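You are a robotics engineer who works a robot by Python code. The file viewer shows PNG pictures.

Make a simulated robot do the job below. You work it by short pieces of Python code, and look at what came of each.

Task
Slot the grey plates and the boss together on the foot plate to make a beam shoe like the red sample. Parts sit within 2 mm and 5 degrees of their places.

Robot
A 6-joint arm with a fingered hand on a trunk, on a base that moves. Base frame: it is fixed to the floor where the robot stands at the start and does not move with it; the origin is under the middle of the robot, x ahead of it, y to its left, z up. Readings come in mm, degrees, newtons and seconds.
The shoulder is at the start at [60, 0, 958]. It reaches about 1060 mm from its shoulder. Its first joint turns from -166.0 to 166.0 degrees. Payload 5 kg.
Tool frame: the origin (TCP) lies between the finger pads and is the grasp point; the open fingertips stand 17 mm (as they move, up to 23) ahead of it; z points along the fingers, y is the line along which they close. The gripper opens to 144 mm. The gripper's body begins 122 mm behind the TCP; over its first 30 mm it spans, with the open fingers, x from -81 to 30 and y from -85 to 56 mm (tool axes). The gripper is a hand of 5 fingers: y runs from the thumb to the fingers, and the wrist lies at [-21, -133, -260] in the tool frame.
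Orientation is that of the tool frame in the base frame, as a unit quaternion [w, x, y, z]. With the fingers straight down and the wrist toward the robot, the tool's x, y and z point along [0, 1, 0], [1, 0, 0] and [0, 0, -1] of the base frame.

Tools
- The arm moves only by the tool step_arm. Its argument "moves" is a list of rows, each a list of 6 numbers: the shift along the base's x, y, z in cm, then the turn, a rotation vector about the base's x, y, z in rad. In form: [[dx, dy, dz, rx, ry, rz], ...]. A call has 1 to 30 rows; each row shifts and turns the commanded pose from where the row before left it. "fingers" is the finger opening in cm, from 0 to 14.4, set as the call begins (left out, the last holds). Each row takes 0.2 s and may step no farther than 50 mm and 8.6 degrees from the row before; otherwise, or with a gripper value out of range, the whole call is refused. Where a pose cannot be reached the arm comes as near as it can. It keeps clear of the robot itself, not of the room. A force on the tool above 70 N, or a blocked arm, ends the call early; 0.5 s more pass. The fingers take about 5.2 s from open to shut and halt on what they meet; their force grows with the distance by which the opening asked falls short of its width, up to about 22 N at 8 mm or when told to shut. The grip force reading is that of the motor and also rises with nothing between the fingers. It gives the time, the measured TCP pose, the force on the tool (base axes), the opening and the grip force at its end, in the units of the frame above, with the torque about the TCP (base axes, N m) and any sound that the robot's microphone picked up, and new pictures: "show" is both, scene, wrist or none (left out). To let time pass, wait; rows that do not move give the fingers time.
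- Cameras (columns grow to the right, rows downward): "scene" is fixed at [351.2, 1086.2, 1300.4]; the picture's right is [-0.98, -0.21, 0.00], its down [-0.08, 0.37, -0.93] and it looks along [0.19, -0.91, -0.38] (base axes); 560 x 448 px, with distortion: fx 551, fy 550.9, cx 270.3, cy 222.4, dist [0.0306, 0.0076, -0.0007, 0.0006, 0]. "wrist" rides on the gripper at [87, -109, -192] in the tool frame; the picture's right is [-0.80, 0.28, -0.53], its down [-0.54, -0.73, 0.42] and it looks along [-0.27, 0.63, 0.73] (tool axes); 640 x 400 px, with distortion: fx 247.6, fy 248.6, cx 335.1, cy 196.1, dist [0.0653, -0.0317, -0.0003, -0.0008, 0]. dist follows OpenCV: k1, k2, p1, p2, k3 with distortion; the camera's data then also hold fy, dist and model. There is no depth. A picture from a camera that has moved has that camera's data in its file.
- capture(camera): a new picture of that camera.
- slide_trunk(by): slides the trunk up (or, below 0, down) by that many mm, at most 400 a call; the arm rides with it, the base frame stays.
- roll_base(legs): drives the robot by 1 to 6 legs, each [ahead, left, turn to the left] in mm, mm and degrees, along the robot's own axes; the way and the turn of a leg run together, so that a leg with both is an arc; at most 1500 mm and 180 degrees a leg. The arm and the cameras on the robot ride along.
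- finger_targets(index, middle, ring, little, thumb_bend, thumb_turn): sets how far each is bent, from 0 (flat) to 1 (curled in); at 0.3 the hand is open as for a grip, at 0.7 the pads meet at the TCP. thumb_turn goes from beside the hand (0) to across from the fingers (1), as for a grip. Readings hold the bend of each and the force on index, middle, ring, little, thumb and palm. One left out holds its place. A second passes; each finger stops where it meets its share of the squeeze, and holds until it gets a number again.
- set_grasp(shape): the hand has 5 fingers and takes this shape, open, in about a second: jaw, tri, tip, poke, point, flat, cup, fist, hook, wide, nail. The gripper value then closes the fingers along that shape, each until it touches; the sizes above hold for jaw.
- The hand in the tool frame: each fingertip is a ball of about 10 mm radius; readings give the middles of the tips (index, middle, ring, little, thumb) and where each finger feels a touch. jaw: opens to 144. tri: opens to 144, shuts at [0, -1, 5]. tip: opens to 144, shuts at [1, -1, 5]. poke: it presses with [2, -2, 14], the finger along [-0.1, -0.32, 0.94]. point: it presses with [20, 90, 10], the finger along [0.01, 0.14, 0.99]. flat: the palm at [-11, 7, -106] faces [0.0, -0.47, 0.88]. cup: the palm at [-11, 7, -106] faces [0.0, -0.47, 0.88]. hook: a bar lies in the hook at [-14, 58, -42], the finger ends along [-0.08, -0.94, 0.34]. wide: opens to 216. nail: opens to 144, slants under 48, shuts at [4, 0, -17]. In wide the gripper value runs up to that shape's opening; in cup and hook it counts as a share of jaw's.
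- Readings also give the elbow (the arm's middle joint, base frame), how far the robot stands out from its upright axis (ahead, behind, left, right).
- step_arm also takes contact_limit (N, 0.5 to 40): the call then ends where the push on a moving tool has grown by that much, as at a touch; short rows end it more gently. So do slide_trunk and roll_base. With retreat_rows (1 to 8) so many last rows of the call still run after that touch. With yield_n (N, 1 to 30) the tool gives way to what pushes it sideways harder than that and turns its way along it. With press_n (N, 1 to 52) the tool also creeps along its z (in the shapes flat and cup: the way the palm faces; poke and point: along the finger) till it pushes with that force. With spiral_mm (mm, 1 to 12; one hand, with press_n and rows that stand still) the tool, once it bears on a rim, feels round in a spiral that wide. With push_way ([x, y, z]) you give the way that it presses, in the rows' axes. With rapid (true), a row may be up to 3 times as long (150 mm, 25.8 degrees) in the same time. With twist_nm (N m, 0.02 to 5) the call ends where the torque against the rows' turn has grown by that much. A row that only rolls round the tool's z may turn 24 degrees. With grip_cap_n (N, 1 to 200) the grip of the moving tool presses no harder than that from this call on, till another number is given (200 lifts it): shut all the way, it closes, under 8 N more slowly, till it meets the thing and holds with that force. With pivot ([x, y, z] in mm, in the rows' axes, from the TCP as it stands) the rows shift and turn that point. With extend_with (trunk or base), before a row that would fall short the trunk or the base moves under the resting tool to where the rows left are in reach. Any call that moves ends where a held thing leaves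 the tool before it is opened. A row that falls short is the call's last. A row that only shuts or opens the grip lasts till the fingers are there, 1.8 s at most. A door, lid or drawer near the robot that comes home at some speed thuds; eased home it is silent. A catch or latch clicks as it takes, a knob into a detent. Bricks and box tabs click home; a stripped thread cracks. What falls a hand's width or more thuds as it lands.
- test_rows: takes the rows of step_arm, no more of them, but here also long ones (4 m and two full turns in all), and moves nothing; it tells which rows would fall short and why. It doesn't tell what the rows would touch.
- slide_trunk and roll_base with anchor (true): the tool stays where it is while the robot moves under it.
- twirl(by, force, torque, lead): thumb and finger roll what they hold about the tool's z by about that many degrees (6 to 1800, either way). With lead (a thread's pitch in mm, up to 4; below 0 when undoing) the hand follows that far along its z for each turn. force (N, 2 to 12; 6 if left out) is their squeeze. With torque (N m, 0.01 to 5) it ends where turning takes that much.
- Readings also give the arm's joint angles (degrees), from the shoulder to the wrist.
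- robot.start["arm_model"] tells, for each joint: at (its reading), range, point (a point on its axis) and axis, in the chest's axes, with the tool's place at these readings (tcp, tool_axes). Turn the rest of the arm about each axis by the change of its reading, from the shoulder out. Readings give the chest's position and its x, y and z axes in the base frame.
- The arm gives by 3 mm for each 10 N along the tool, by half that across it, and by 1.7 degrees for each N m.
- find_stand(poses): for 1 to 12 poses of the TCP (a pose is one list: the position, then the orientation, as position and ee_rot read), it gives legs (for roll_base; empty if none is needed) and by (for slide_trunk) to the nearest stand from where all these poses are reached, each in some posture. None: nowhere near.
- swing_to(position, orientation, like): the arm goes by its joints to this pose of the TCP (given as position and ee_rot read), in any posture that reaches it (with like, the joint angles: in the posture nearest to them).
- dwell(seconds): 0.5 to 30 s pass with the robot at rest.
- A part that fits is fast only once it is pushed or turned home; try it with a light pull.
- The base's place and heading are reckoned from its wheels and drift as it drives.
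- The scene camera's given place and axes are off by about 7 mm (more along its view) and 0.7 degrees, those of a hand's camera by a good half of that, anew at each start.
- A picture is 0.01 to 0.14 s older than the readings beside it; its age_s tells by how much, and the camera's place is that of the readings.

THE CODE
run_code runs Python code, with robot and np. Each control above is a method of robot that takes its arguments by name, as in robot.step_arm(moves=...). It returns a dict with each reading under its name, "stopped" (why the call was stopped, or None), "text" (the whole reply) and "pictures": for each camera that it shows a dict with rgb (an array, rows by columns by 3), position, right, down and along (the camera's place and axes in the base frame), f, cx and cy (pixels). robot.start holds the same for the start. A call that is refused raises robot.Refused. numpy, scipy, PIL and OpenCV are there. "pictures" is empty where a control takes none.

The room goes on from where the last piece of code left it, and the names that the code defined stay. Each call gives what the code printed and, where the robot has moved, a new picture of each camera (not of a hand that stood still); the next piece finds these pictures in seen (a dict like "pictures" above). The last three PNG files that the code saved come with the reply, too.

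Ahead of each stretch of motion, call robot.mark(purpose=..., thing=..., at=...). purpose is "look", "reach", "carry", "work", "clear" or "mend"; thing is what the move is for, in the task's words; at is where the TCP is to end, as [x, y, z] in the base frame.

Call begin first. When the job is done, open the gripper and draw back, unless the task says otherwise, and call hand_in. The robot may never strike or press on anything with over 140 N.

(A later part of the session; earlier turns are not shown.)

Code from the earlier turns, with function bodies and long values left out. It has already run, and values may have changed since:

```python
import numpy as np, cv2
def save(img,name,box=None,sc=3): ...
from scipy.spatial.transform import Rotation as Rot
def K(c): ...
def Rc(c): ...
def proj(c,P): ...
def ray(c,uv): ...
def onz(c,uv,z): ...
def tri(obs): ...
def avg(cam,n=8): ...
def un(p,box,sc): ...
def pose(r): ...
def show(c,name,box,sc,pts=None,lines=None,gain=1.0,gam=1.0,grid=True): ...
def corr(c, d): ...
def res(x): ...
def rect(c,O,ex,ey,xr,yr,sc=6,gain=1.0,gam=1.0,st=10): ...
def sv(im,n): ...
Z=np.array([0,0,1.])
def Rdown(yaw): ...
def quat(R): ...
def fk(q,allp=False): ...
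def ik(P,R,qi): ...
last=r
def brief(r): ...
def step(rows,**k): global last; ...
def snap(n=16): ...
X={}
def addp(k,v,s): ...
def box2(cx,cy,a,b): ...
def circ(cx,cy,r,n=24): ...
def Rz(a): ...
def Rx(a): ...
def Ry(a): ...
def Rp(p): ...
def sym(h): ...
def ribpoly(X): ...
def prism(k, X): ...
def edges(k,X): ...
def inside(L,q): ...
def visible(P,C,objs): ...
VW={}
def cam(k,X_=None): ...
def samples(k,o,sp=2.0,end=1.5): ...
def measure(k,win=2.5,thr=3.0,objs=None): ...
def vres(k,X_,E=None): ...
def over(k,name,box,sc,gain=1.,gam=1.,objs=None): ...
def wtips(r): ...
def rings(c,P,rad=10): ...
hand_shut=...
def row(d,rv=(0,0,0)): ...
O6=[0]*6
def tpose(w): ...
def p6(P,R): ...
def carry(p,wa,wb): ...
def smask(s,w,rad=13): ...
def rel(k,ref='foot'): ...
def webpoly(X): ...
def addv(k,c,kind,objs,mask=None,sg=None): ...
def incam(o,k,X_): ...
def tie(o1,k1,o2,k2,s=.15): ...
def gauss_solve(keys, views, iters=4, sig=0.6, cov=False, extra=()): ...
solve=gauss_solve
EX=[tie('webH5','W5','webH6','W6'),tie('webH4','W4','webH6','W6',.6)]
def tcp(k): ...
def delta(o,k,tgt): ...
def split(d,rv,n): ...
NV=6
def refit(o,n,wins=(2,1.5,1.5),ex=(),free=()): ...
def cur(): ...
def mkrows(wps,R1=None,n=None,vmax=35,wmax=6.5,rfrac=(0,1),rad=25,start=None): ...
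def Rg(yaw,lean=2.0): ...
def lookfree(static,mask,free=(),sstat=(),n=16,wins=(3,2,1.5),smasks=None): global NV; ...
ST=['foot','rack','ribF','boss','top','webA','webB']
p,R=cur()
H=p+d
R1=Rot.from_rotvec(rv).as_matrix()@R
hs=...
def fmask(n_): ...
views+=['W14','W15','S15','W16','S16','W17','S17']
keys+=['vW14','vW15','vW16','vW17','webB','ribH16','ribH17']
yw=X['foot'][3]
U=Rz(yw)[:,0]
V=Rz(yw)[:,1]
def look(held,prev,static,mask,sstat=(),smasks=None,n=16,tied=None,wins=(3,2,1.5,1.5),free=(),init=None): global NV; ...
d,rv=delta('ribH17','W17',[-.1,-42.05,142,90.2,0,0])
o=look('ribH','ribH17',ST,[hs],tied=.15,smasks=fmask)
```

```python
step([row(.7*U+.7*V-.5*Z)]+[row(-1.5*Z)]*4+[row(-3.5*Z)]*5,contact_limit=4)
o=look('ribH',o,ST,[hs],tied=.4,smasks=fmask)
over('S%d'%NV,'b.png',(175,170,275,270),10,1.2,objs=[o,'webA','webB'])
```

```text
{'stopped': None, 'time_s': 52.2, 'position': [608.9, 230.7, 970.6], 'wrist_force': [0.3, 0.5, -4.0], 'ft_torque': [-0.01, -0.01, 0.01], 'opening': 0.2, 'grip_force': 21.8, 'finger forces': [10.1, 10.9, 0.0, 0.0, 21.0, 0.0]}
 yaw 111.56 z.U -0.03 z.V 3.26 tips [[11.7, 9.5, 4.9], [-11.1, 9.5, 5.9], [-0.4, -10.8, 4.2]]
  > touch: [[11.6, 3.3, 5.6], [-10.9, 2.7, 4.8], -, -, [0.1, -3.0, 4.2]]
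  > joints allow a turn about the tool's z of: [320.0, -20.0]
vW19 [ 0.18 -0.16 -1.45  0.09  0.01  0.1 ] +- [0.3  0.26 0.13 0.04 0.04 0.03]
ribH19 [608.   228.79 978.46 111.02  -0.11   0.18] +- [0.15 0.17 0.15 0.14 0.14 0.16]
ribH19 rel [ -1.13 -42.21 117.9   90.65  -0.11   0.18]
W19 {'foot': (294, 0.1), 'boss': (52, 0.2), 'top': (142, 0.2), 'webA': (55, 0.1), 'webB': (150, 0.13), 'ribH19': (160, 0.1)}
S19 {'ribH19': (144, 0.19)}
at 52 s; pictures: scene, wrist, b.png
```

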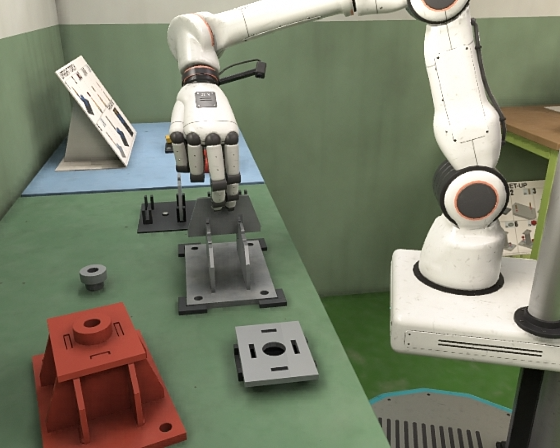

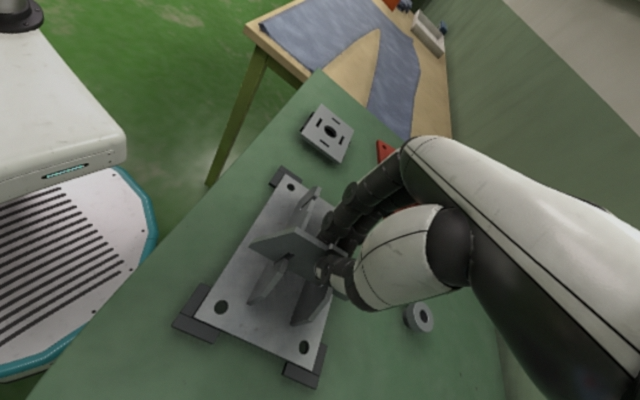

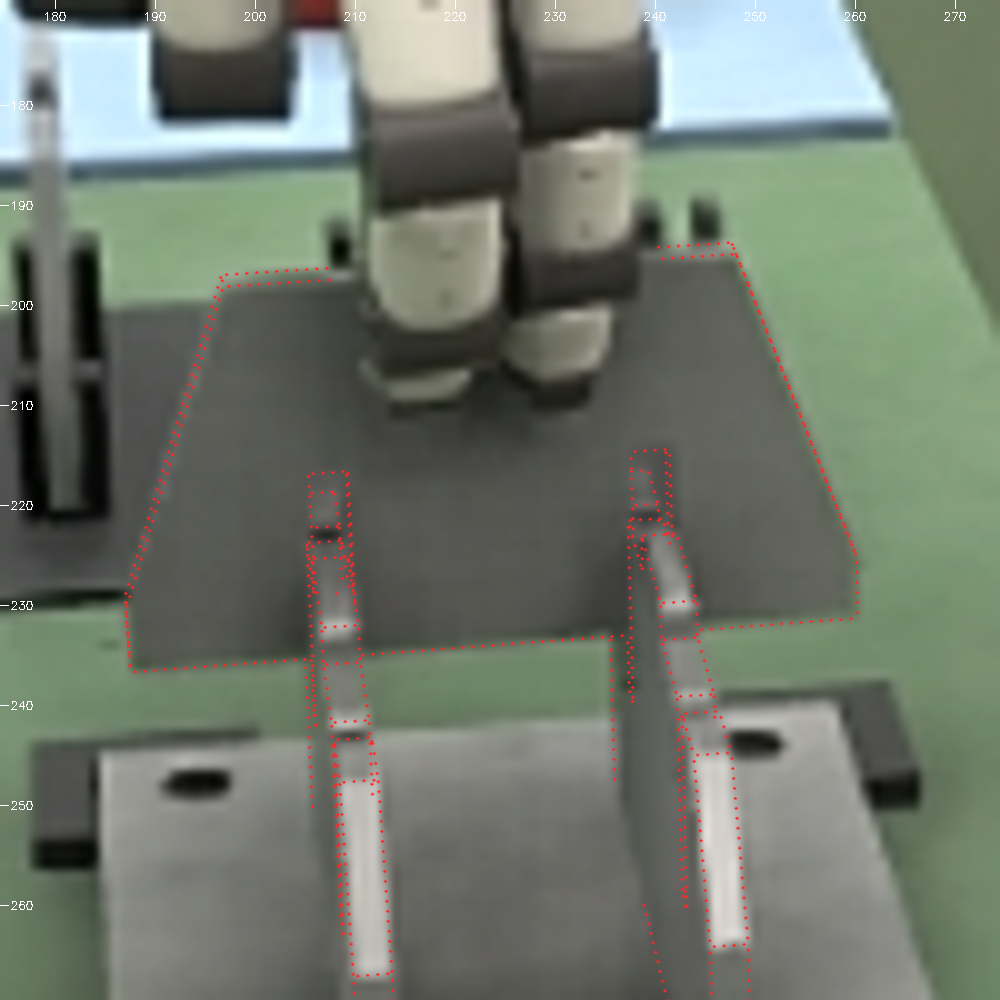

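```python
step([row(.55*U-3.6*Z,(0,0,np.radians(-.15)))]*2+[row(-3.6*Z)],contact_limit=4)
o=look('ribH',o,ST,[hs],tied=.3,smasks=fmask)
over('S%d'%NV,'b.png',(175,170,275,270),10,1.2,objs=[o,'webA','webB'])
```

```text
{'stopped': None, 'time_s': 53.3, 'position': [610.4, 230.2, 959.6], 'wrist_force': [-0.3, -0.1, -3.1], 'ft_torque': [-0.02, -0.03, 0.0], 'opening': 0.2, 'grip_force': 22.6, 'finger forces': [10.1, 11.0, 0.1, 0.1, 20.9, 0.0]}
 yaw 111.09 z.U -0.15 z.V 3.16 tips [[11.7, 9.5, 4.9], [-11.1, 9.5, 5.9], [-0.4, -10.8, 4.2]]
  > touch: [[12.3, 2.9, 4.7], [-11.1, 2.7, 5.1], -, -, [0.1, -3.5, 5.7]]
  > joints allow a turn about the tool's z of: [320.0, -20.0]
vW20 [0.23 1.29 0.12 0.11 0.09 0.06] +- [0.29 0.25 0.12 0.04 0.04 0.03]
ribH20 [609.19 229.7  967.72 110.7   -0.04   0.36] +- [0.15 0.16 0.16 0.15 0.13 0.16]
ribH20 rel [  0.3  -41.78 107.16  90.34  -0.04   0.36]
W20 {'foot': (298, 0.1), 'boss': (51, 0.21), 'top': (144, 0.29), 'webA': (47, 0.1), 'webB': (155, 0.16), 'ribH20': (144, 0.1)}
S20 {'ribH20': (131, 0.29)}
at 53 s; pictures: scene, wrist, b.png
```

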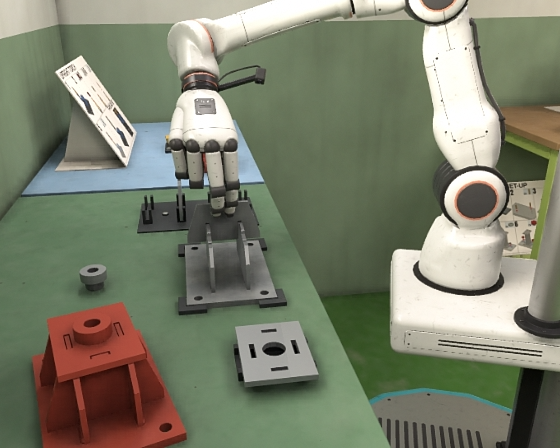

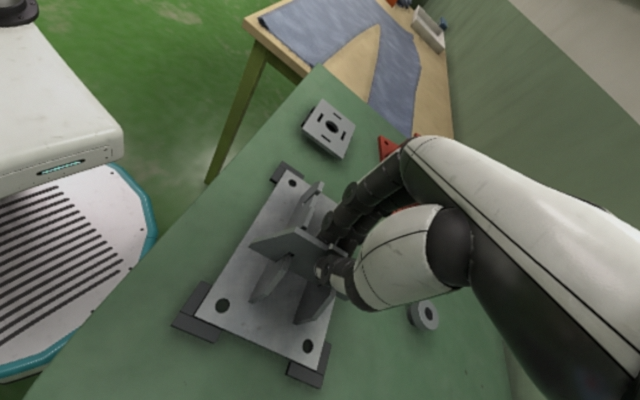

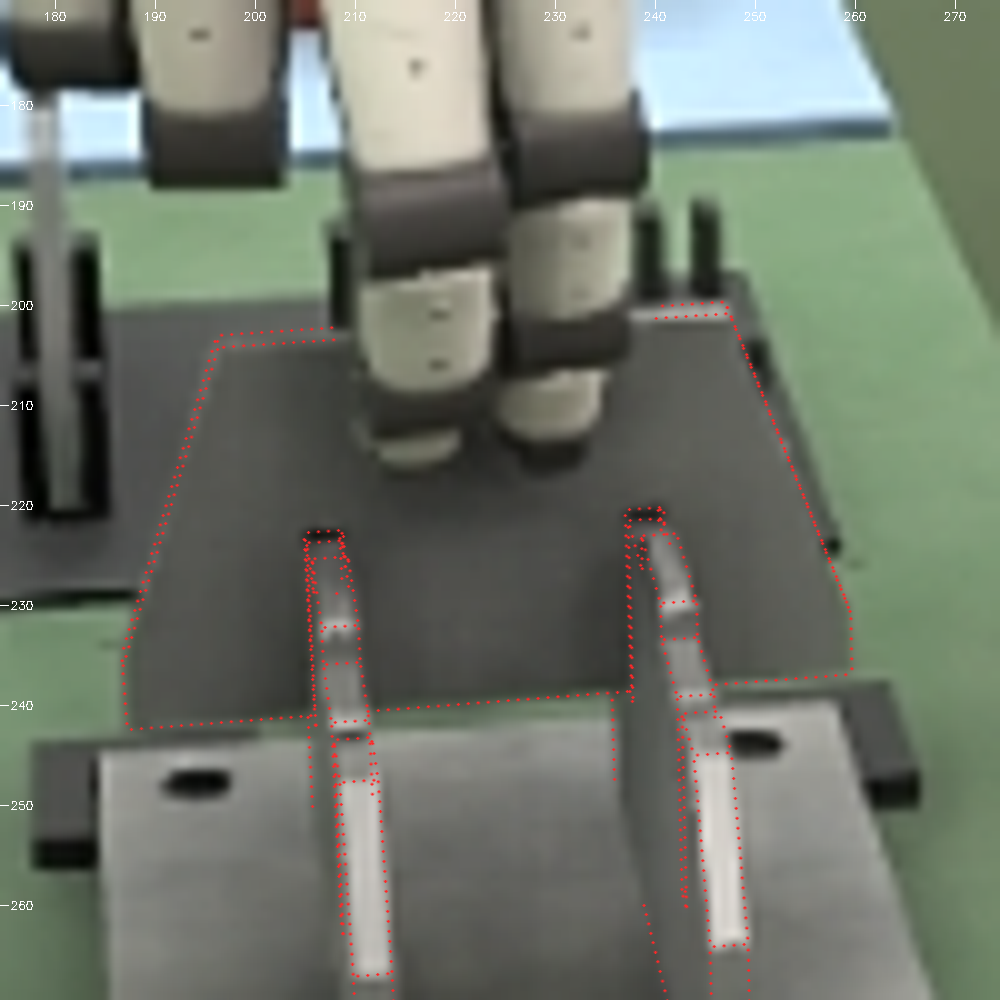

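```python
step([row(-1.5*Z)]*4+[row(-4*Z)]*7+[row(-1.5*Z)]*4,contact_limit=8)
o=look('ribH',o,ST,[hs],tied=.5,smasks=fmask)
over('S%d'%NV,'b.png',(175,190,275,300),10,1.2,objs=[o,'webA','webB'])
```

```text
{'stopped': None, 'time_s': 56.5, 'position': [610.4, 230.8, 923.1], 'wrist_force': [0.7, 0.6, 4.3], 'ft_torque': [0.02, -0.02, 0.03], 'opening': 0.1, 'grip_force': 22.6, 'finger forces': [11.1, 12.0, 0.0, 0.0, 22.8, 0.0]}
 yaw 111.09 z.U -0.02 z.V 3.26 tips [[13.1, 10.3, 6.2], [-12.2, 10.5, 5.0], [1.5, -11.0, 4.0]]
  > touch: [[12.9, 3.4, 5.2], [-11.3, 3.4, 5.0], -, -, [1.1, -3.1, 5.0]]
  > joints allow a turn about the tool's z of: [80.0, -20.0]
vW21 [ 0.11  0.73 -0.96  0.11  0.06  0.04] +- [0.23 0.21 0.12 0.03 0.04 0.03]
ribH21 [608.68 229.33 930.59 110.57  -0.46   0.08] +- [0.17 0.18 0.2  0.25 0.23 0.19]
ribH21 rel [ -0.31 -41.95  70.03  90.2   -0.46   0.08]
W21 {'foot': (297, 0.1), 'boss': (52, 0.21), 'top': (146, 0.2), 'webA': (38, 0.1), 'webB': (184, 0.14), 'ribH21': (117, 0.1)}
S21 {'ribH21': (99, 0.2)}
at 57 s; pictures: scene, wrist, b.png
```

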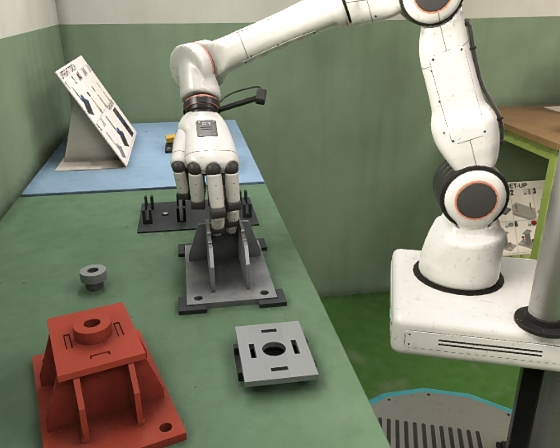

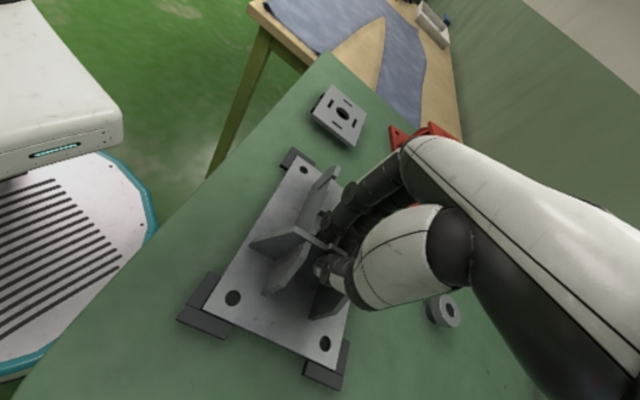

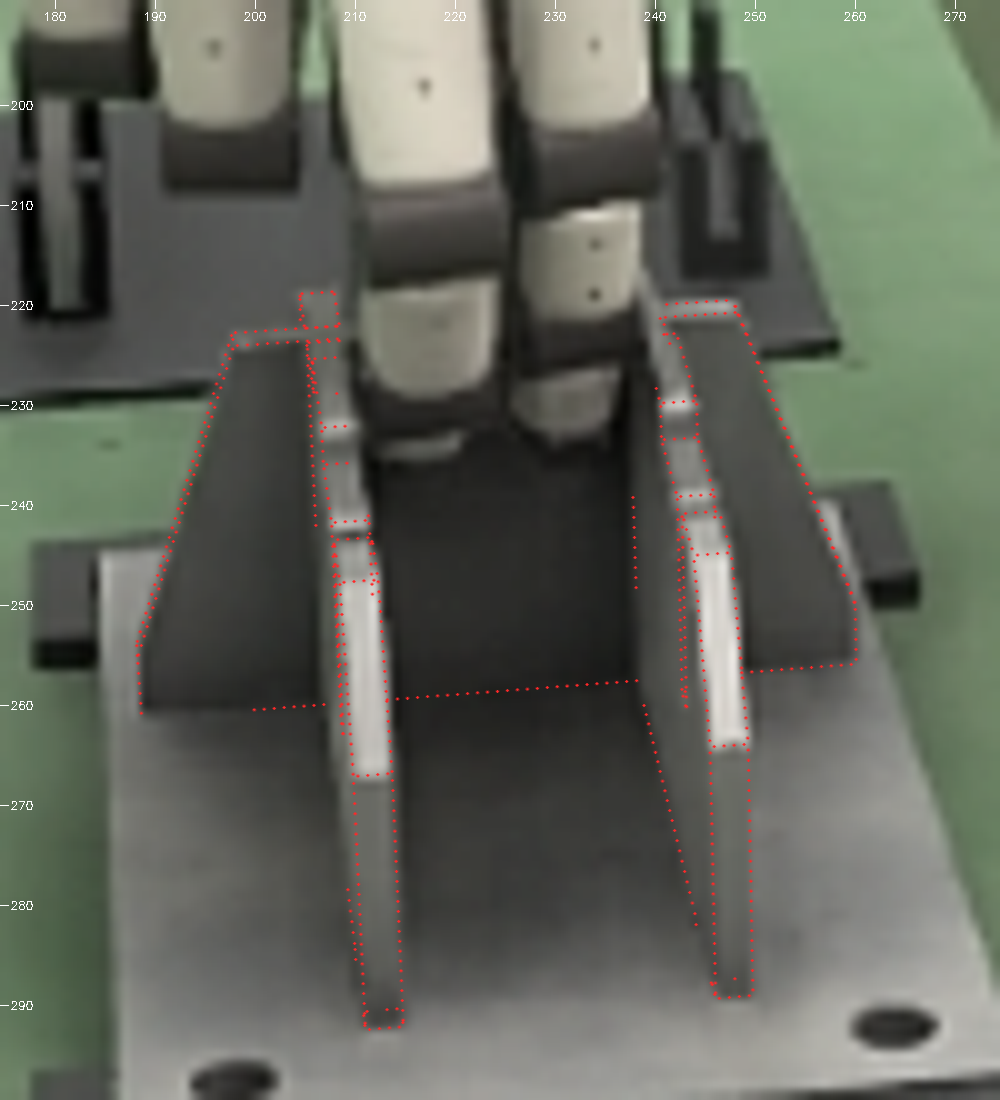

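```python
robot.mark(purpose='clear',thing='first short grey cross plate',at=[610,231,985])
step([row(1*Z),O6,O6,row(1*Z)],fingers=1.3)
assert max(last['finger forces'])<1
o=look('ribH',o,ST,[hand_shut],init=X[o],smasks=fmask)
addp('ribA',X[o],[5,5,5,3,3,3])
G=X['ribF'][:3]+[0,0,-5]+.6*U-.6*V
p,R=cur()
robot.mark(purpose='reach',thing='second short grey cross plate',at=G.tolist())
rows=mkrows([np.r_[p[:2],1005],np.r_[G[:2],1005],G+[0,0,34]],Rg(21.0,2.2),rad=35,n=24,rfrac=(.13,.92))
print(np.degrees(np.linalg.norm(rows[:,3:],axis=1)).max())
step(rows)
ST=['foot','rack','ribF','boss','top','webA','webB','ribA']
lookfree(ST,[hand_shut],sstat=['webA','webB','ribA'],free=['ribA'])
p,R=cur();print(G-p,rel('ribA'))
```

```text
{'stopped': None, 'time_s': 57.8, 'position': [610.3, 232.0, 922.2], 'wrist_force': [0.3, -0.4, -0.4], 'ft_torque': [0.02, -0.02, -0.05], 'opening': 10.6, 'grip_force': 0.0, 'finger forces': [0.0, 0.0, 0.1, 0.1, 0.0, 0.0]}
 yaw 111.09 z.U -0.04 z.V 3.14 tips [[12.4, 17.2, 5.9], [-12.3, 16.3, 5.0], [-1.0, -18.1, 4.6]]
  > joints allow a turn about the tool's z of: [80.0, -20.0]
vW22 [-0.22  0.28 -0.96  0.18  0.11  0.01] +- [0.27 0.24 0.14 0.04 0.05 0.04]
ribH22 [608.31 229.35 930.74 110.6   -0.39  -0.24] +- [0.18 0.19 0.21 0.26 0.36 0.21]
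ribH22 rel [ -0.65 -41.8   70.18  90.23  -0.39  -0.24]
W22 {'foot': (286, 0.1), 'top': (147, 0.2), 'webA': (22, 0.11), 'webB': (197, 0.14), 'ribH22': (112, 0.11)}
S22 {'ribH22': (96, 0.18)}
7.109143226772215
{'stopped': None, 'time_s': 63.1, 'position': [766.5, 22.2, 961.4], 'wrist_force': [-0.5, -0.1, -0.1], 'ft_torque': [0.04, -0.01, -0.01], 'opening': 10.6, 'grip_force': 0.0, 'finger forces': [0.1, 0.0, 0.0, 0.0, 0.0, 0.1]}
 yaw 21.19 z.U 2.32 z.V 0.09 tips [[12.4, 17.2, 5.9], [-12.3, 16.3, 5.0], [-1.0, -18.1, 4.6]]
  > joints allow a turn about the tool's z of: [160.0, -90.0]
vW23 [-1.2  -1.09 -0.94 -0.07 -0.01  0.08] +- [0.26 0.17 0.15 0.03 0.05 0.02]
ribA [608.32 229.42 930.68 110.47  -0.19  -0.08] +- [0.34 0.84 0.31 0.67 0.66 0.23]
W23 {'foot': (171, 0.1), 'rack': (205, 0.1), 'ribF': (140, 0.1), 'boss': (64, 0.18), 'webA': (74, 0.2), 'ribA': (40, 0.08)}
S23 {'webA': (103, 0.3), 'webB': (102, 0.2), 'ribA': (137, 0.2)}
[ -1.39   0.16 -31.95] [ -0.61 -41.74  70.12  90.11  -0.19  -0.08]
at 63 s; pictures: scene, wrist
```

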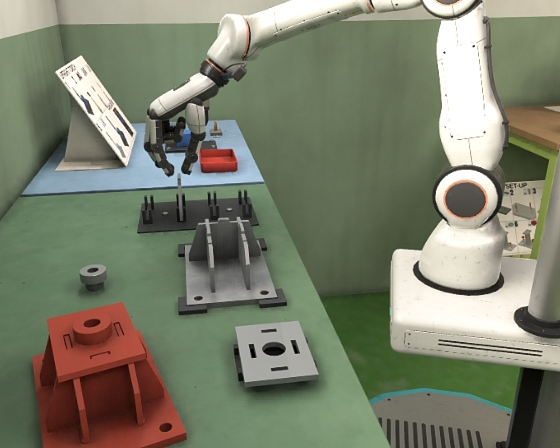

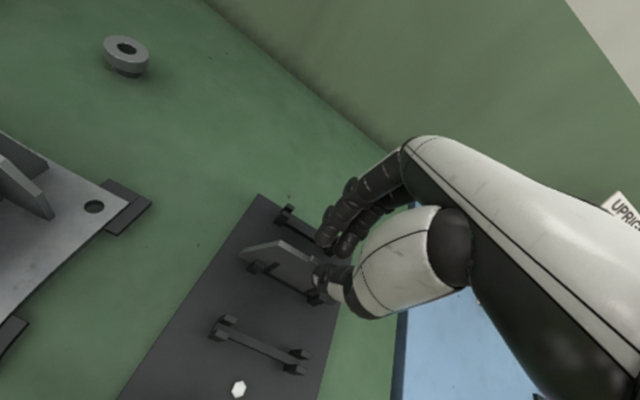

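```python
step(split(G-p+.5*U,(0,0,np.radians(-.3)),4))
lookfree(ST,[hand_shut],n=8);p,R=cur();e=R.T@(X['ribF'][:3]-p);print(e)
assert abs(e[1])<3
step([row((e[1]+.6)*U+(e[0]-.6)*V)]+[O6]*3,fingers=0)
assert last['finger forces'][4]>12 and min(last['finger forces'][:2])>5
T=X['foot'][:3]+41.8*V
robot.mark(purpose='carry',thing='second short grey cross plate',at=[T[0],T[1],923])
step(split(55*Z,np.zeros(3),5))
ST=['foot','rack','boss','top','webA','webB','ribA']
o=look('ribH','ribF',ST,[hs])
over('W%d'%NV,'a.png',(220,190,380,330),7,1.6);over('S%d'%NV,'b.png',(150,130,210,205),12,1.2)
```

```text
{'stopped': None, 'time_s': 64.3, 'position': [767.8, 21.8, 930.0], 'wrist_force': [0.6, 0.1, 1.5], 'ft_torque': [0.02, 0.01, 0.0], 'opening': 10.6, 'grip_force': 0.0, 'finger forces': [0.0, 0.0, 0.1, 0.0, 0.0, 0.1]}
 yaw 20.87 z.U 2.23 z.V 0.02 tips [[12.4, 17.2, 5.9], [-12.3, 16.3, 5.0], [-1.0, -18.1, 4.6]]
  > joints allow a turn about the tool's z of: [20.0, -90.0]
vW24 [-0.35 -0.14  0.48 -0.03 -0.07  0.06] +- [0.22 0.14 0.14 0.03 0.05 0.02]
W24 {'foot': (146, 0.1), 'rack': (210, 0.1), 'ribF': (157, 0.18), 'boss': (64, 0.2), 'webA': (67, 0.2), 'ribA': (35, 0.1)}
S24 {}
[ 1.29 -1.34 -3.96]
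{'stopped': None, 'time_s': 66.5, 'position': [765.9, 23.7, 928.7], 'wrist_force': [0.6, 0.7, -0.3], 'ft_torque': [0.01, -0.03, -0.03], 'opening': 1.0, 'grip_force': 21.9, 'finger forces': [9.2, 10.0, 0.0, 0.0, 19.0, 0.1]}
 yaw 20.87 z.U 2.23 z.V 0.02 tips [[12.8, 10.1, 6.1], [-11.6, 10.0, 5.2], [0.7, -11.0, 4.2]]
  > mean force: [0.13, -0.46, -0.07]
  > touch: [[13.2, 3.0, 4.5], [-11.3, 2.8, 4.3], -, -, [-0.1, -3.2, 3.6]]
  > joints allow a turn about the tool's z of: [20.0, -90.0]
{'stopped': None, 'time_s': 68.1, 'position': [765.2, 22.6, 985.7], 'wrist_force': [0.1, -0.4, -3.7], 'ft_torque': [-0.05, -0.01, 0.01], 'opening': 1.5, 'grip_force': 22.0, 'finger forces': [10.2, 10.3, 0.0, 0.0, 20.3, 0.0]}
 yaw 20.87 z.U 2.23 z.V 0.02 tips [[13.4, 9.7, 5.1], [-10.7, 10.0, 4.7], [0.7, -11.0, 4.2]]
  > touch: [[13.0, 3.8, 5.4], [-10.3, 2.9, 4.7], -, -, [-0.3, -3.2, 4.2]]
  > joints allow a turn about the tool's z of: [160.0, -90.0]
vW25 [ 0.22 -0.51 -0.68 -0.07  0.    0.01] +- [0.28 0.21 0.16 0.03 0.05 0.03]
ribH25 [764.63  23.45 990.19  20.89   0.87   1.11] +- [0.27 0.22 0.47 0.16 0.17 0.27]
ribH25 rel [  74.24 -289.23  129.62    0.52    0.87    1.11]
W25 {'foot': (185, 0.1), 'rack': (216, 0.1), 'boss': (64, 0.1), 'webA': (85, 0.2), 'ribA': (87, 0.1), 'ribH25': (176, 0.1)}
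S25 {'ribH25': (81, 0.22)}
at 68 s; pictures: scene, wrist, a.png, b.png
```

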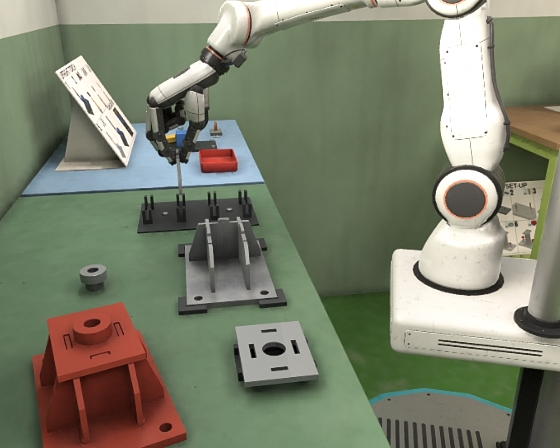

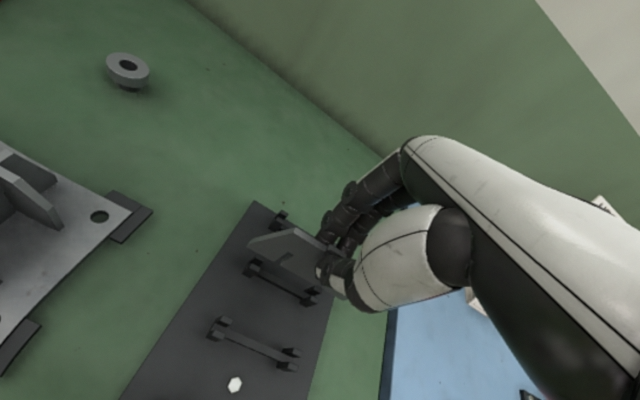

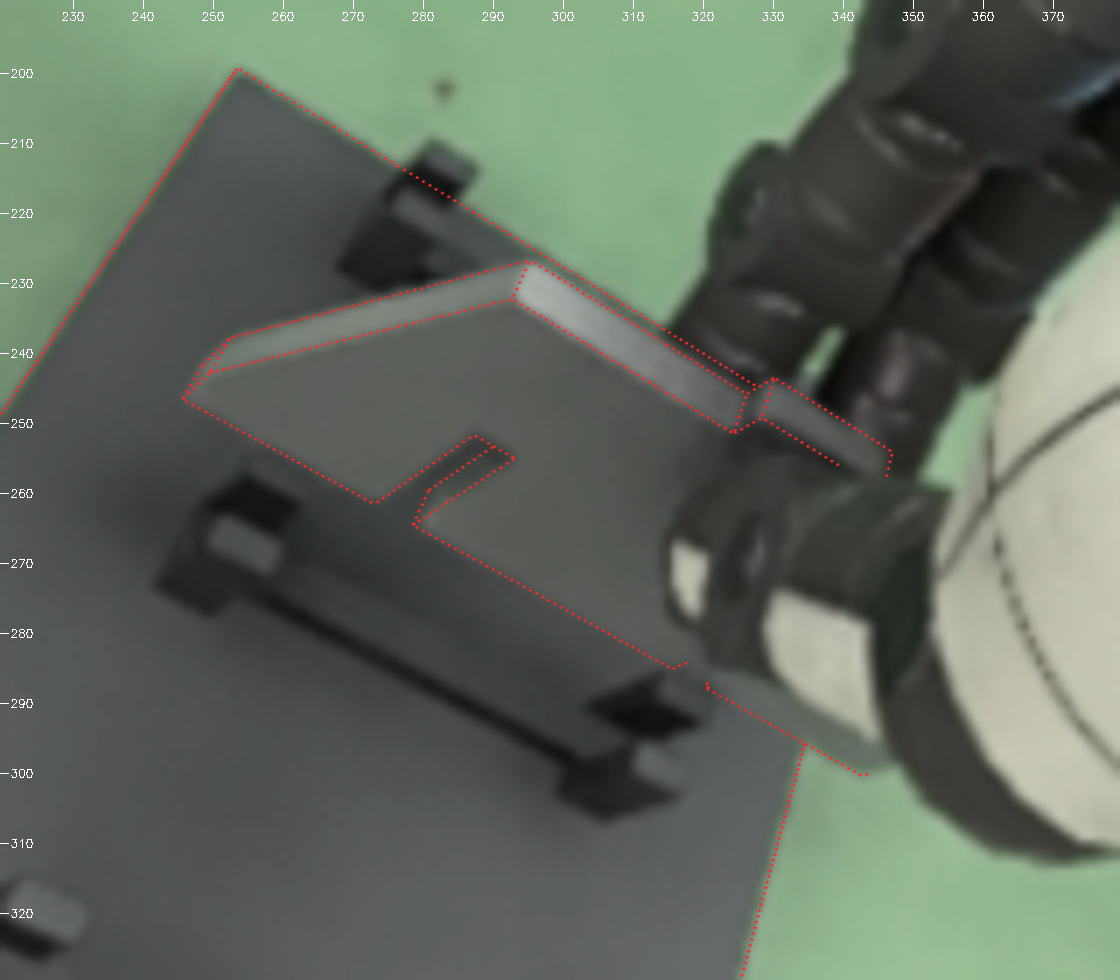

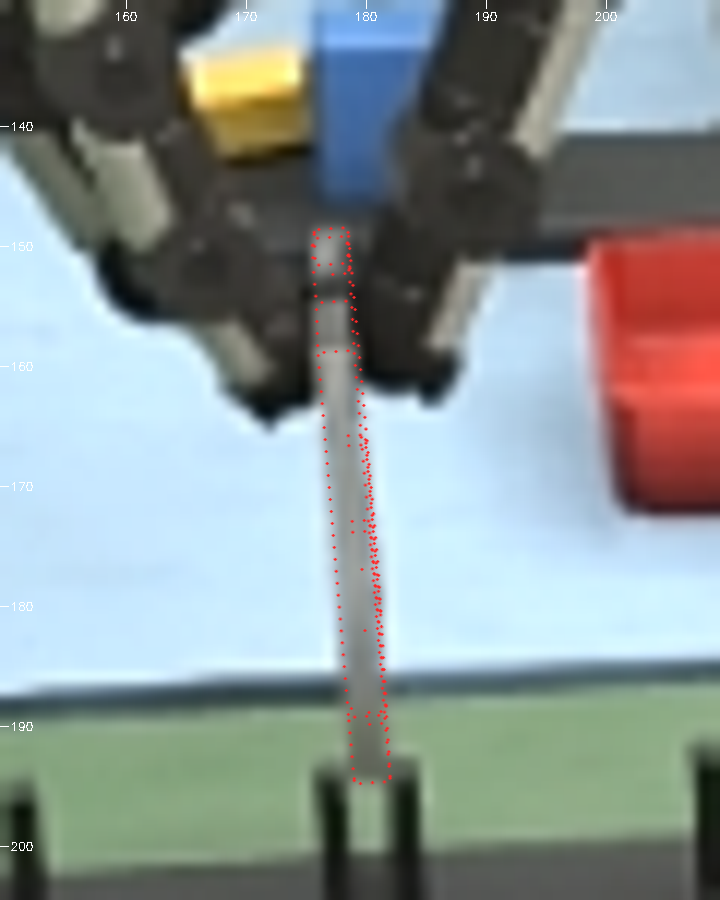

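```python
d,rv=delta(o,'W%d'%NV,[-.5,41.9,148,90.2,0,0]);p,R=cur();H=p+d;R1=Rot.from_rotvec(rv).as_matrix()@R
step(mkrows([p+[0,0,45]+30*V,H+[0,0,34]-6*V,H],R1,n=21,rad=30,rfrac=(0,.93)))
o=look('ribH',o,ST,[hs],tied=.2,n=24,smasks=fmask)
over('W%d'%NV,'a.png',(200,190,380,370),6,1.4);over('S%d'%NV,'b.png',(175,170,275,305),8,1.2,objs=[o,'webA','webB'])
```

```text
{'stopped': None, 'time_s': 73.1, 'position': [579.7, 309.2, 1002.3], 'wrist_force': [-0.1, 0.6, -4.1], 'ft_torque': [0.03, -0.02, -0.01], 'opening': 1.8, 'grip_force': 22.4, 'finger forces': [10.2, 9.3, 0.0, 0.1, 19.5, 0.0]}
 yaw 110.89 z.U 1.10 z.V 2.95 tips [[13.4, 9.7, 5.1], [-12.2, 10.5, 4.2], [1.2, -10.4, 3.9]]
  > touch: [[12.6, 3.2, 5.1], [-12.2, 2.9, 5.8], -, -, [-0.5, -3.4, 4.3]]
  > joints allow a turn about the tool's z of: [240.0, -30.0]
vW26 [ 0.35 -0.67 -0.91  0.14  0.09  0.19] +- [0.22 0.2  0.11 0.03 0.03 0.03]
ribH26 [ 579.22  308.82 1008.18  110.15   -0.12   -0.09] +- [0.13 0.13 0.13 0.12 0.12 0.12]
ribH26 rel [ -0.26  42.83 147.61  89.79  -0.12  -0.09]
W26 {'foot': (220, 0.1), 'boss': (58, 0.11), 'top': (165, 0.2), 'webA': (130, 0.27), 'webB': (180, 0.2), 'ribA': (169, 0.14), 'ribH26': (161, 0.2)}
S26 {'ribH26': (176, 0.19)}
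at 73 s; pictures: scene, wrist, a.png, b.png
```

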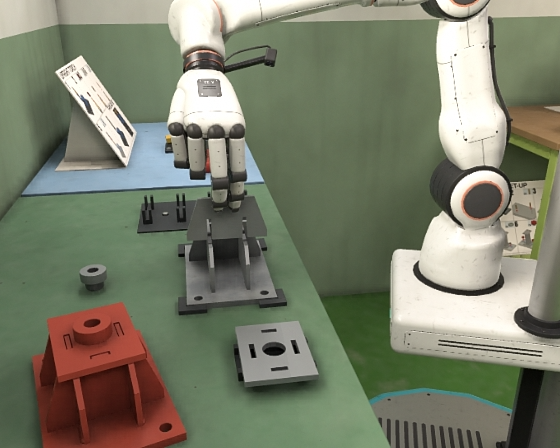

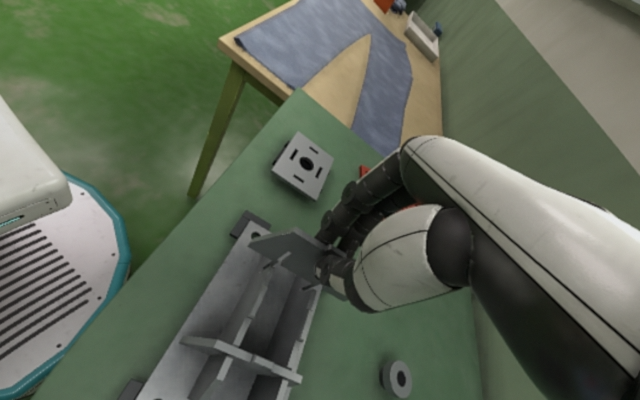

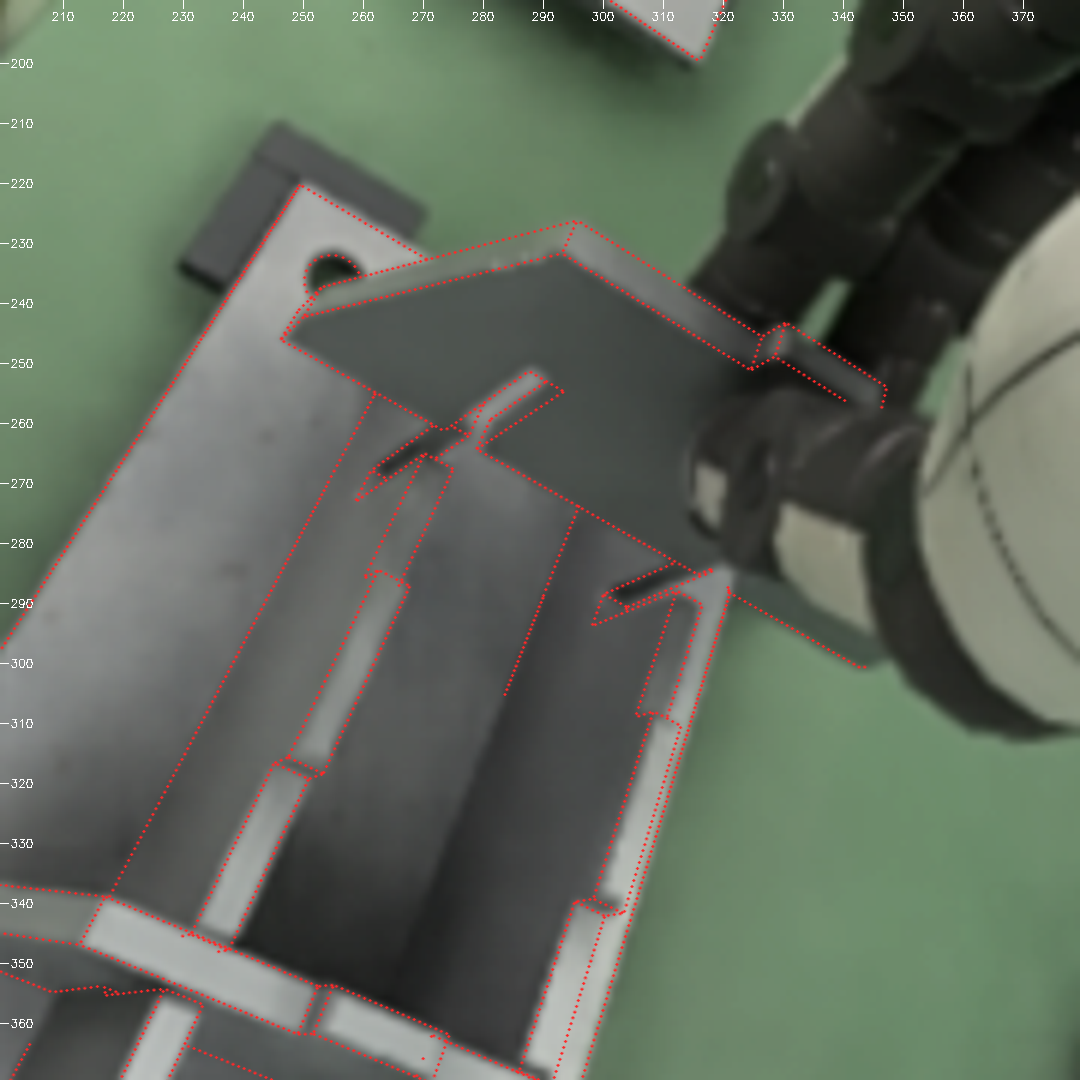

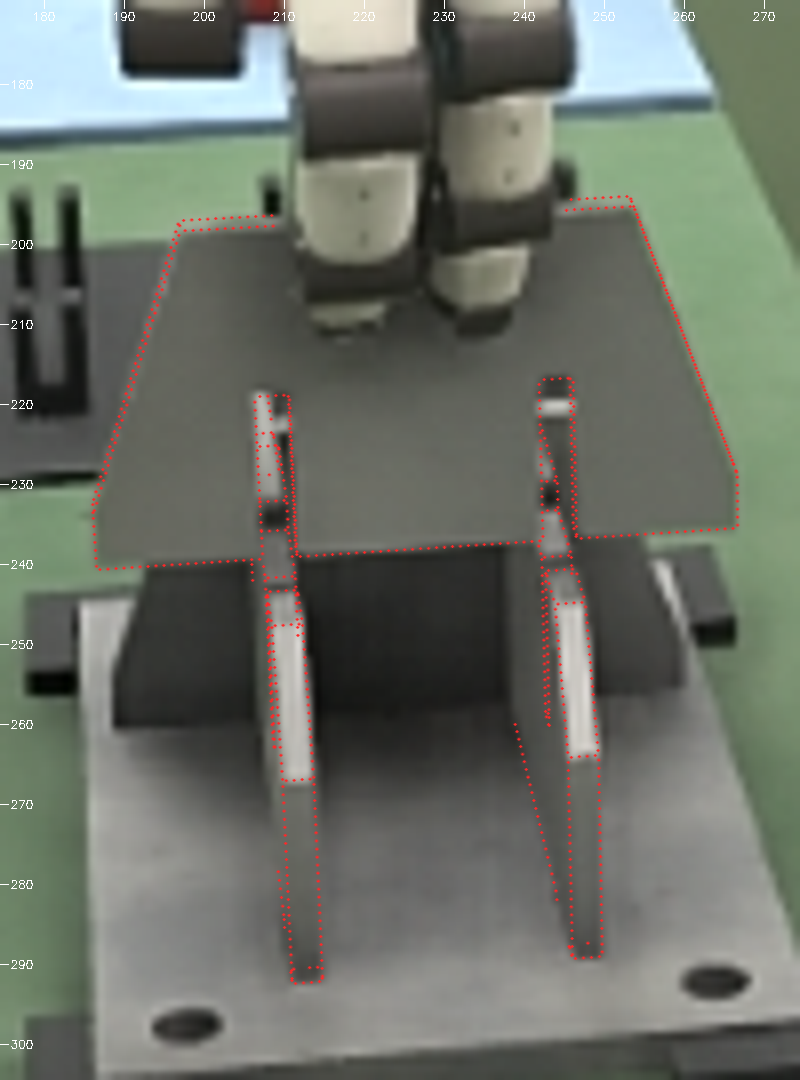

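```python
d,rv=delta(o,'W%d'%NV,[-.2,41.8,142,90.25,0,0]);print(d,np.degrees(rv))
step(split(d,rv,2))
o=look('ribH',o,ST,[hs],tied=.15,smasks=fmask)
def bottom(o,h=70):
    f=X['foot'];return Rz(f[3]).T@(X[o][:3]-h*Rp(X[o])[:,2]-f[:3])
print(bottom(o))
```

```text
[ 0.4  -0.95 -5.62] [-0.14  0.04  0.46]
{'stopped': None, 'time_s': 73.9, 'position': [579.2, 309.1, 995.2], 'wrist_force': [-0.5, 0.3, -2.7], 'ft_torque': [0.01, 0.0, -0.02], 'opening': 1.8, 'grip_force': 22.4, 'finger forces': [10.1, 9.3, 0.0, 0.0, 19.5, 0.1]}
 yaw 110.89 z.U 1.10 z.V 2.95 tips [[13.4, 9.7, 5.1], [-12.2, 10.5, 4.2], [1.2, -10.4, 3.9]]
  > touch: [[13.1, 3.5, 5.6], [-11.6, 3.7, 4.7], -, -, [0.7, -3.8, 4.6]]
  > joints allow a turn about the tool's z of: [240.0, -30.0]
vW27 [ 1.17  1.43 -0.24  0.08  0.21  0.18] +- [0.21 0.2  0.1  0.03 0.03 0.03]
ribH27 [ 579.44  307.46 1002.43  109.95   -0.07   -0.14] +- [0.11 0.11 0.12 0.1  0.1  0.11]
ribH27 rel [ -0.52  41.48 141.87  89.58  -0.07  -0.14]
W27 {'foot': (221, 0.1), 'boss': (58, 0.1), 'top': (165, 0.2), 'webA': (132, 0.2), 'webB': (184, 0.16), 'ribA': (176, 0.1), 'ribH27': (166, 0.17)}
S27 {'ribH27': (178, 0.2)}
[-0.35 41.57 71.87]
at 74 s; pictures: scene, wrist
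```

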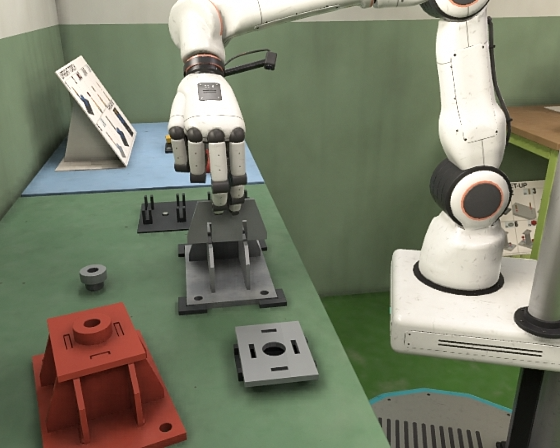

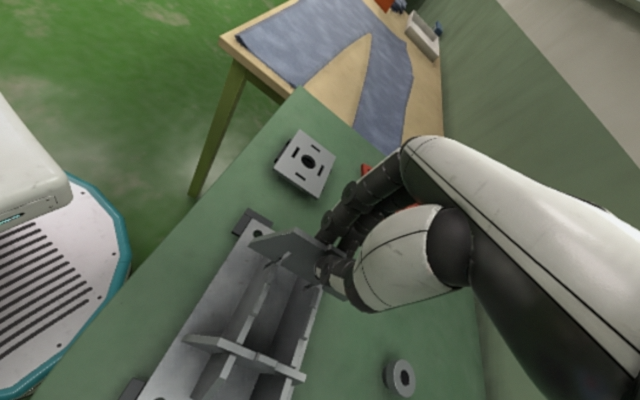

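```python
step([row(.3*U+.2*V-.4*Z,(0,0,np.radians(.4)))]+[row(-1.5*Z)]*4+[row(-4*Z+.03*U)]*7,contact_limit=4)
o=look('ribH',o,ST,[hs],tied=.4,smasks=fmask);print(bottom(o))
over('S%d'%NV,'b.png',(175,190,275,305),9,1.2,objs=[o,'webA','webB'])
```

```text
{'stopped': None, 'time_s': 76.7, 'position': [580.1, 309.3, 962.6], 'wrist_force': [0.2, -0.5, -3.4], 'ft_torque': [0.01, 0.01, 0.0], 'opening': 0.3, 'grip_force': 22.0, 'finger forces': [10.5, 9.1, 0.1, 0.0, 19.5, 0.0]}
 yaw 111.36 z.U 0.86 z.V 2.99 tips [[11.4, 9.5, 5.5], [-13.2, 10.7, 4.3], [-0.5, -10.9, 4.3]]
  > touch: [[12.0, 3.2, 4.4], [-12.1, 2.8, 5.0], -, -, [0.7, -2.6, 4.7]]
  > joints allow a turn about the tool's z of: [80.0, -30.0]
vW28 [ 1.33  0.71 -1.8   0.14  0.02  0.03] +- [0.17 0.17 0.1  0.03 0.03 0.03]
ribH28 [579.39 308.5  969.02 109.87   0.13  -0.29] +- [0.15 0.14 0.14 0.14 0.14 0.16]
ribH28 rel [ -0.2   42.47 108.46  89.5    0.13  -0.29]
W28 {'foot': (207, 0.1), 'boss': (54, 0.16), 'top': (171, 0.2), 'webA': (120, 0.2), 'webB': (191, 0.17), 'ribA': (203, 0.11), 'ribH28': (154, 0.1)}
S28 {'ribH28': (146, 0.29)}
[ 0.15 42.31 38.46]
at 77 s; pictures: scene, wrist, b.png
```

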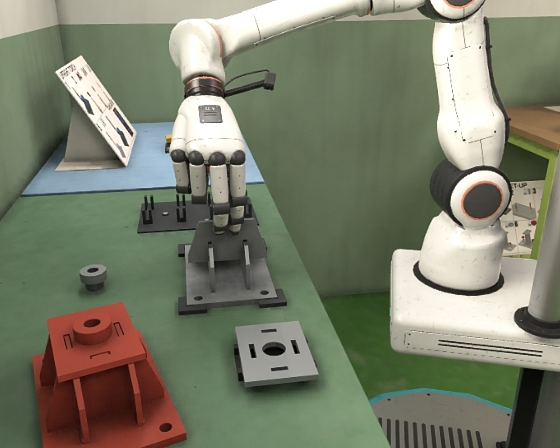

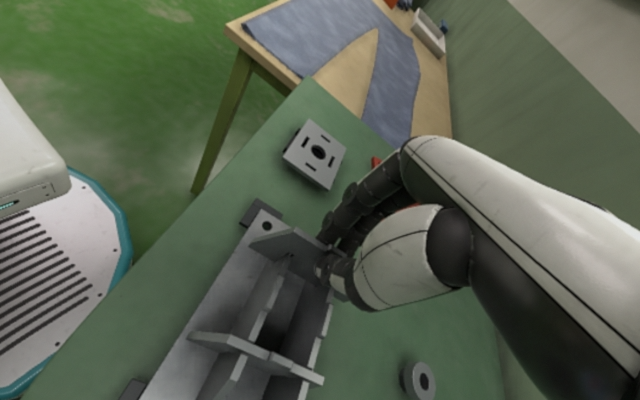

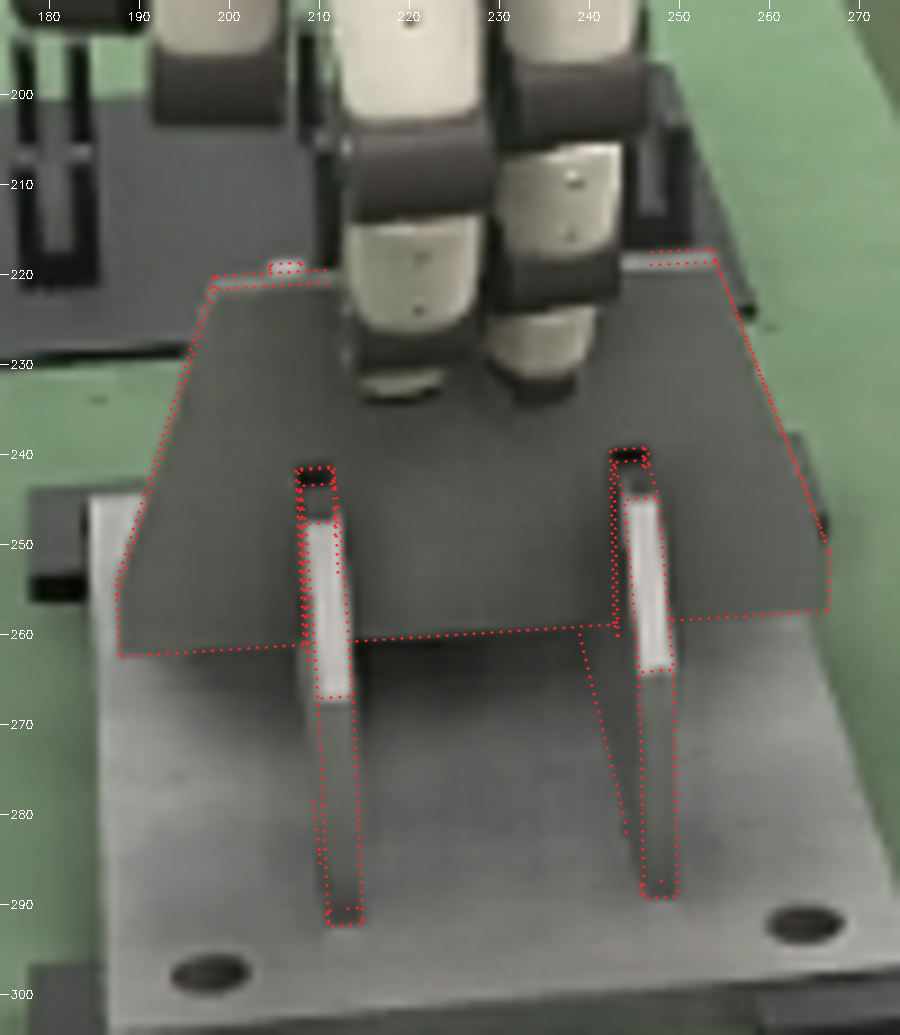

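```python
step([row(-1.5*Z-.25*U-.3*V)]+[row(-1.5*Z)]*4+[row(-4*Z)]*7+[row(-1.4*Z)]*4,contact_limit=8)
o=look('ribH',o,ST,[hs],tied=.5,smasks=fmask);print(bottom(o))
over('S%d'%NV,'b.png',(175,190,275,305),9,1.2,objs=[o,'webA','webB'])
```

```text
{'stopped': "stopped in row 16: the force on the tool changed by as much as was asked; the commanded pose now lies on the row's line, as far along as the tool got", 'time_s': 80.7, 'position': [580.0, 308.4, 925.2], 'wrist_force': [-0.1, -0.3, -3.2], 'ft_torque': [0.05, 0.03, -0.03], 'opening': 0.0, 'grip_force': 22.3, 'finger forces': [12.1, 9.0, 0.0, 0.0, 20.4, 0.0]}
 yaw 111.23 z.U 0.86 z.V 2.99 tips [[13.0, 8.9, 5.8], [-13.4, 9.3, 6.2], [-0.5, -10.9, 4.3]]
  > touch: [[12.3, 2.7, 5.1], [-13.3, 2.9, 4.5], -, -, [-1.2, -3.2, 5.3]]
  > joints allow a turn about the tool's z of: [70.0, -30.0]
  > stopped in row 16: the force on the tool changed by as much as was asked; the commanded pose now lies on the row's line, as far along as the tool got
vW29 [ 0.07 -0.15 -0.41  0.1   0.12  0.06] +- [0.13 0.13 0.09 0.03 0.03 0.03]
ribH29 [579.39 307.94 930.78 110.93  -0.15  -0.05] +- [0.16 0.14 0.17 0.23 0.23 0.17]
ribH29 rel [-0.4  41.94 70.22 90.56 -0.15 -0.05]
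W29 {'foot': (193, 0.1), 'boss': (52, 0.2), 'top': (177, 0.2), 'webA': (96, 0.17), 'webB': (217, 0.2), 'ribA': (226, 0.14), 'ribH29': (124, 0.12)}
S29 {'ribH29': (126, 0.2)}
[-0.34 42.13  0.22]
at 81 s; pictures: scene, wrist, b.png
```

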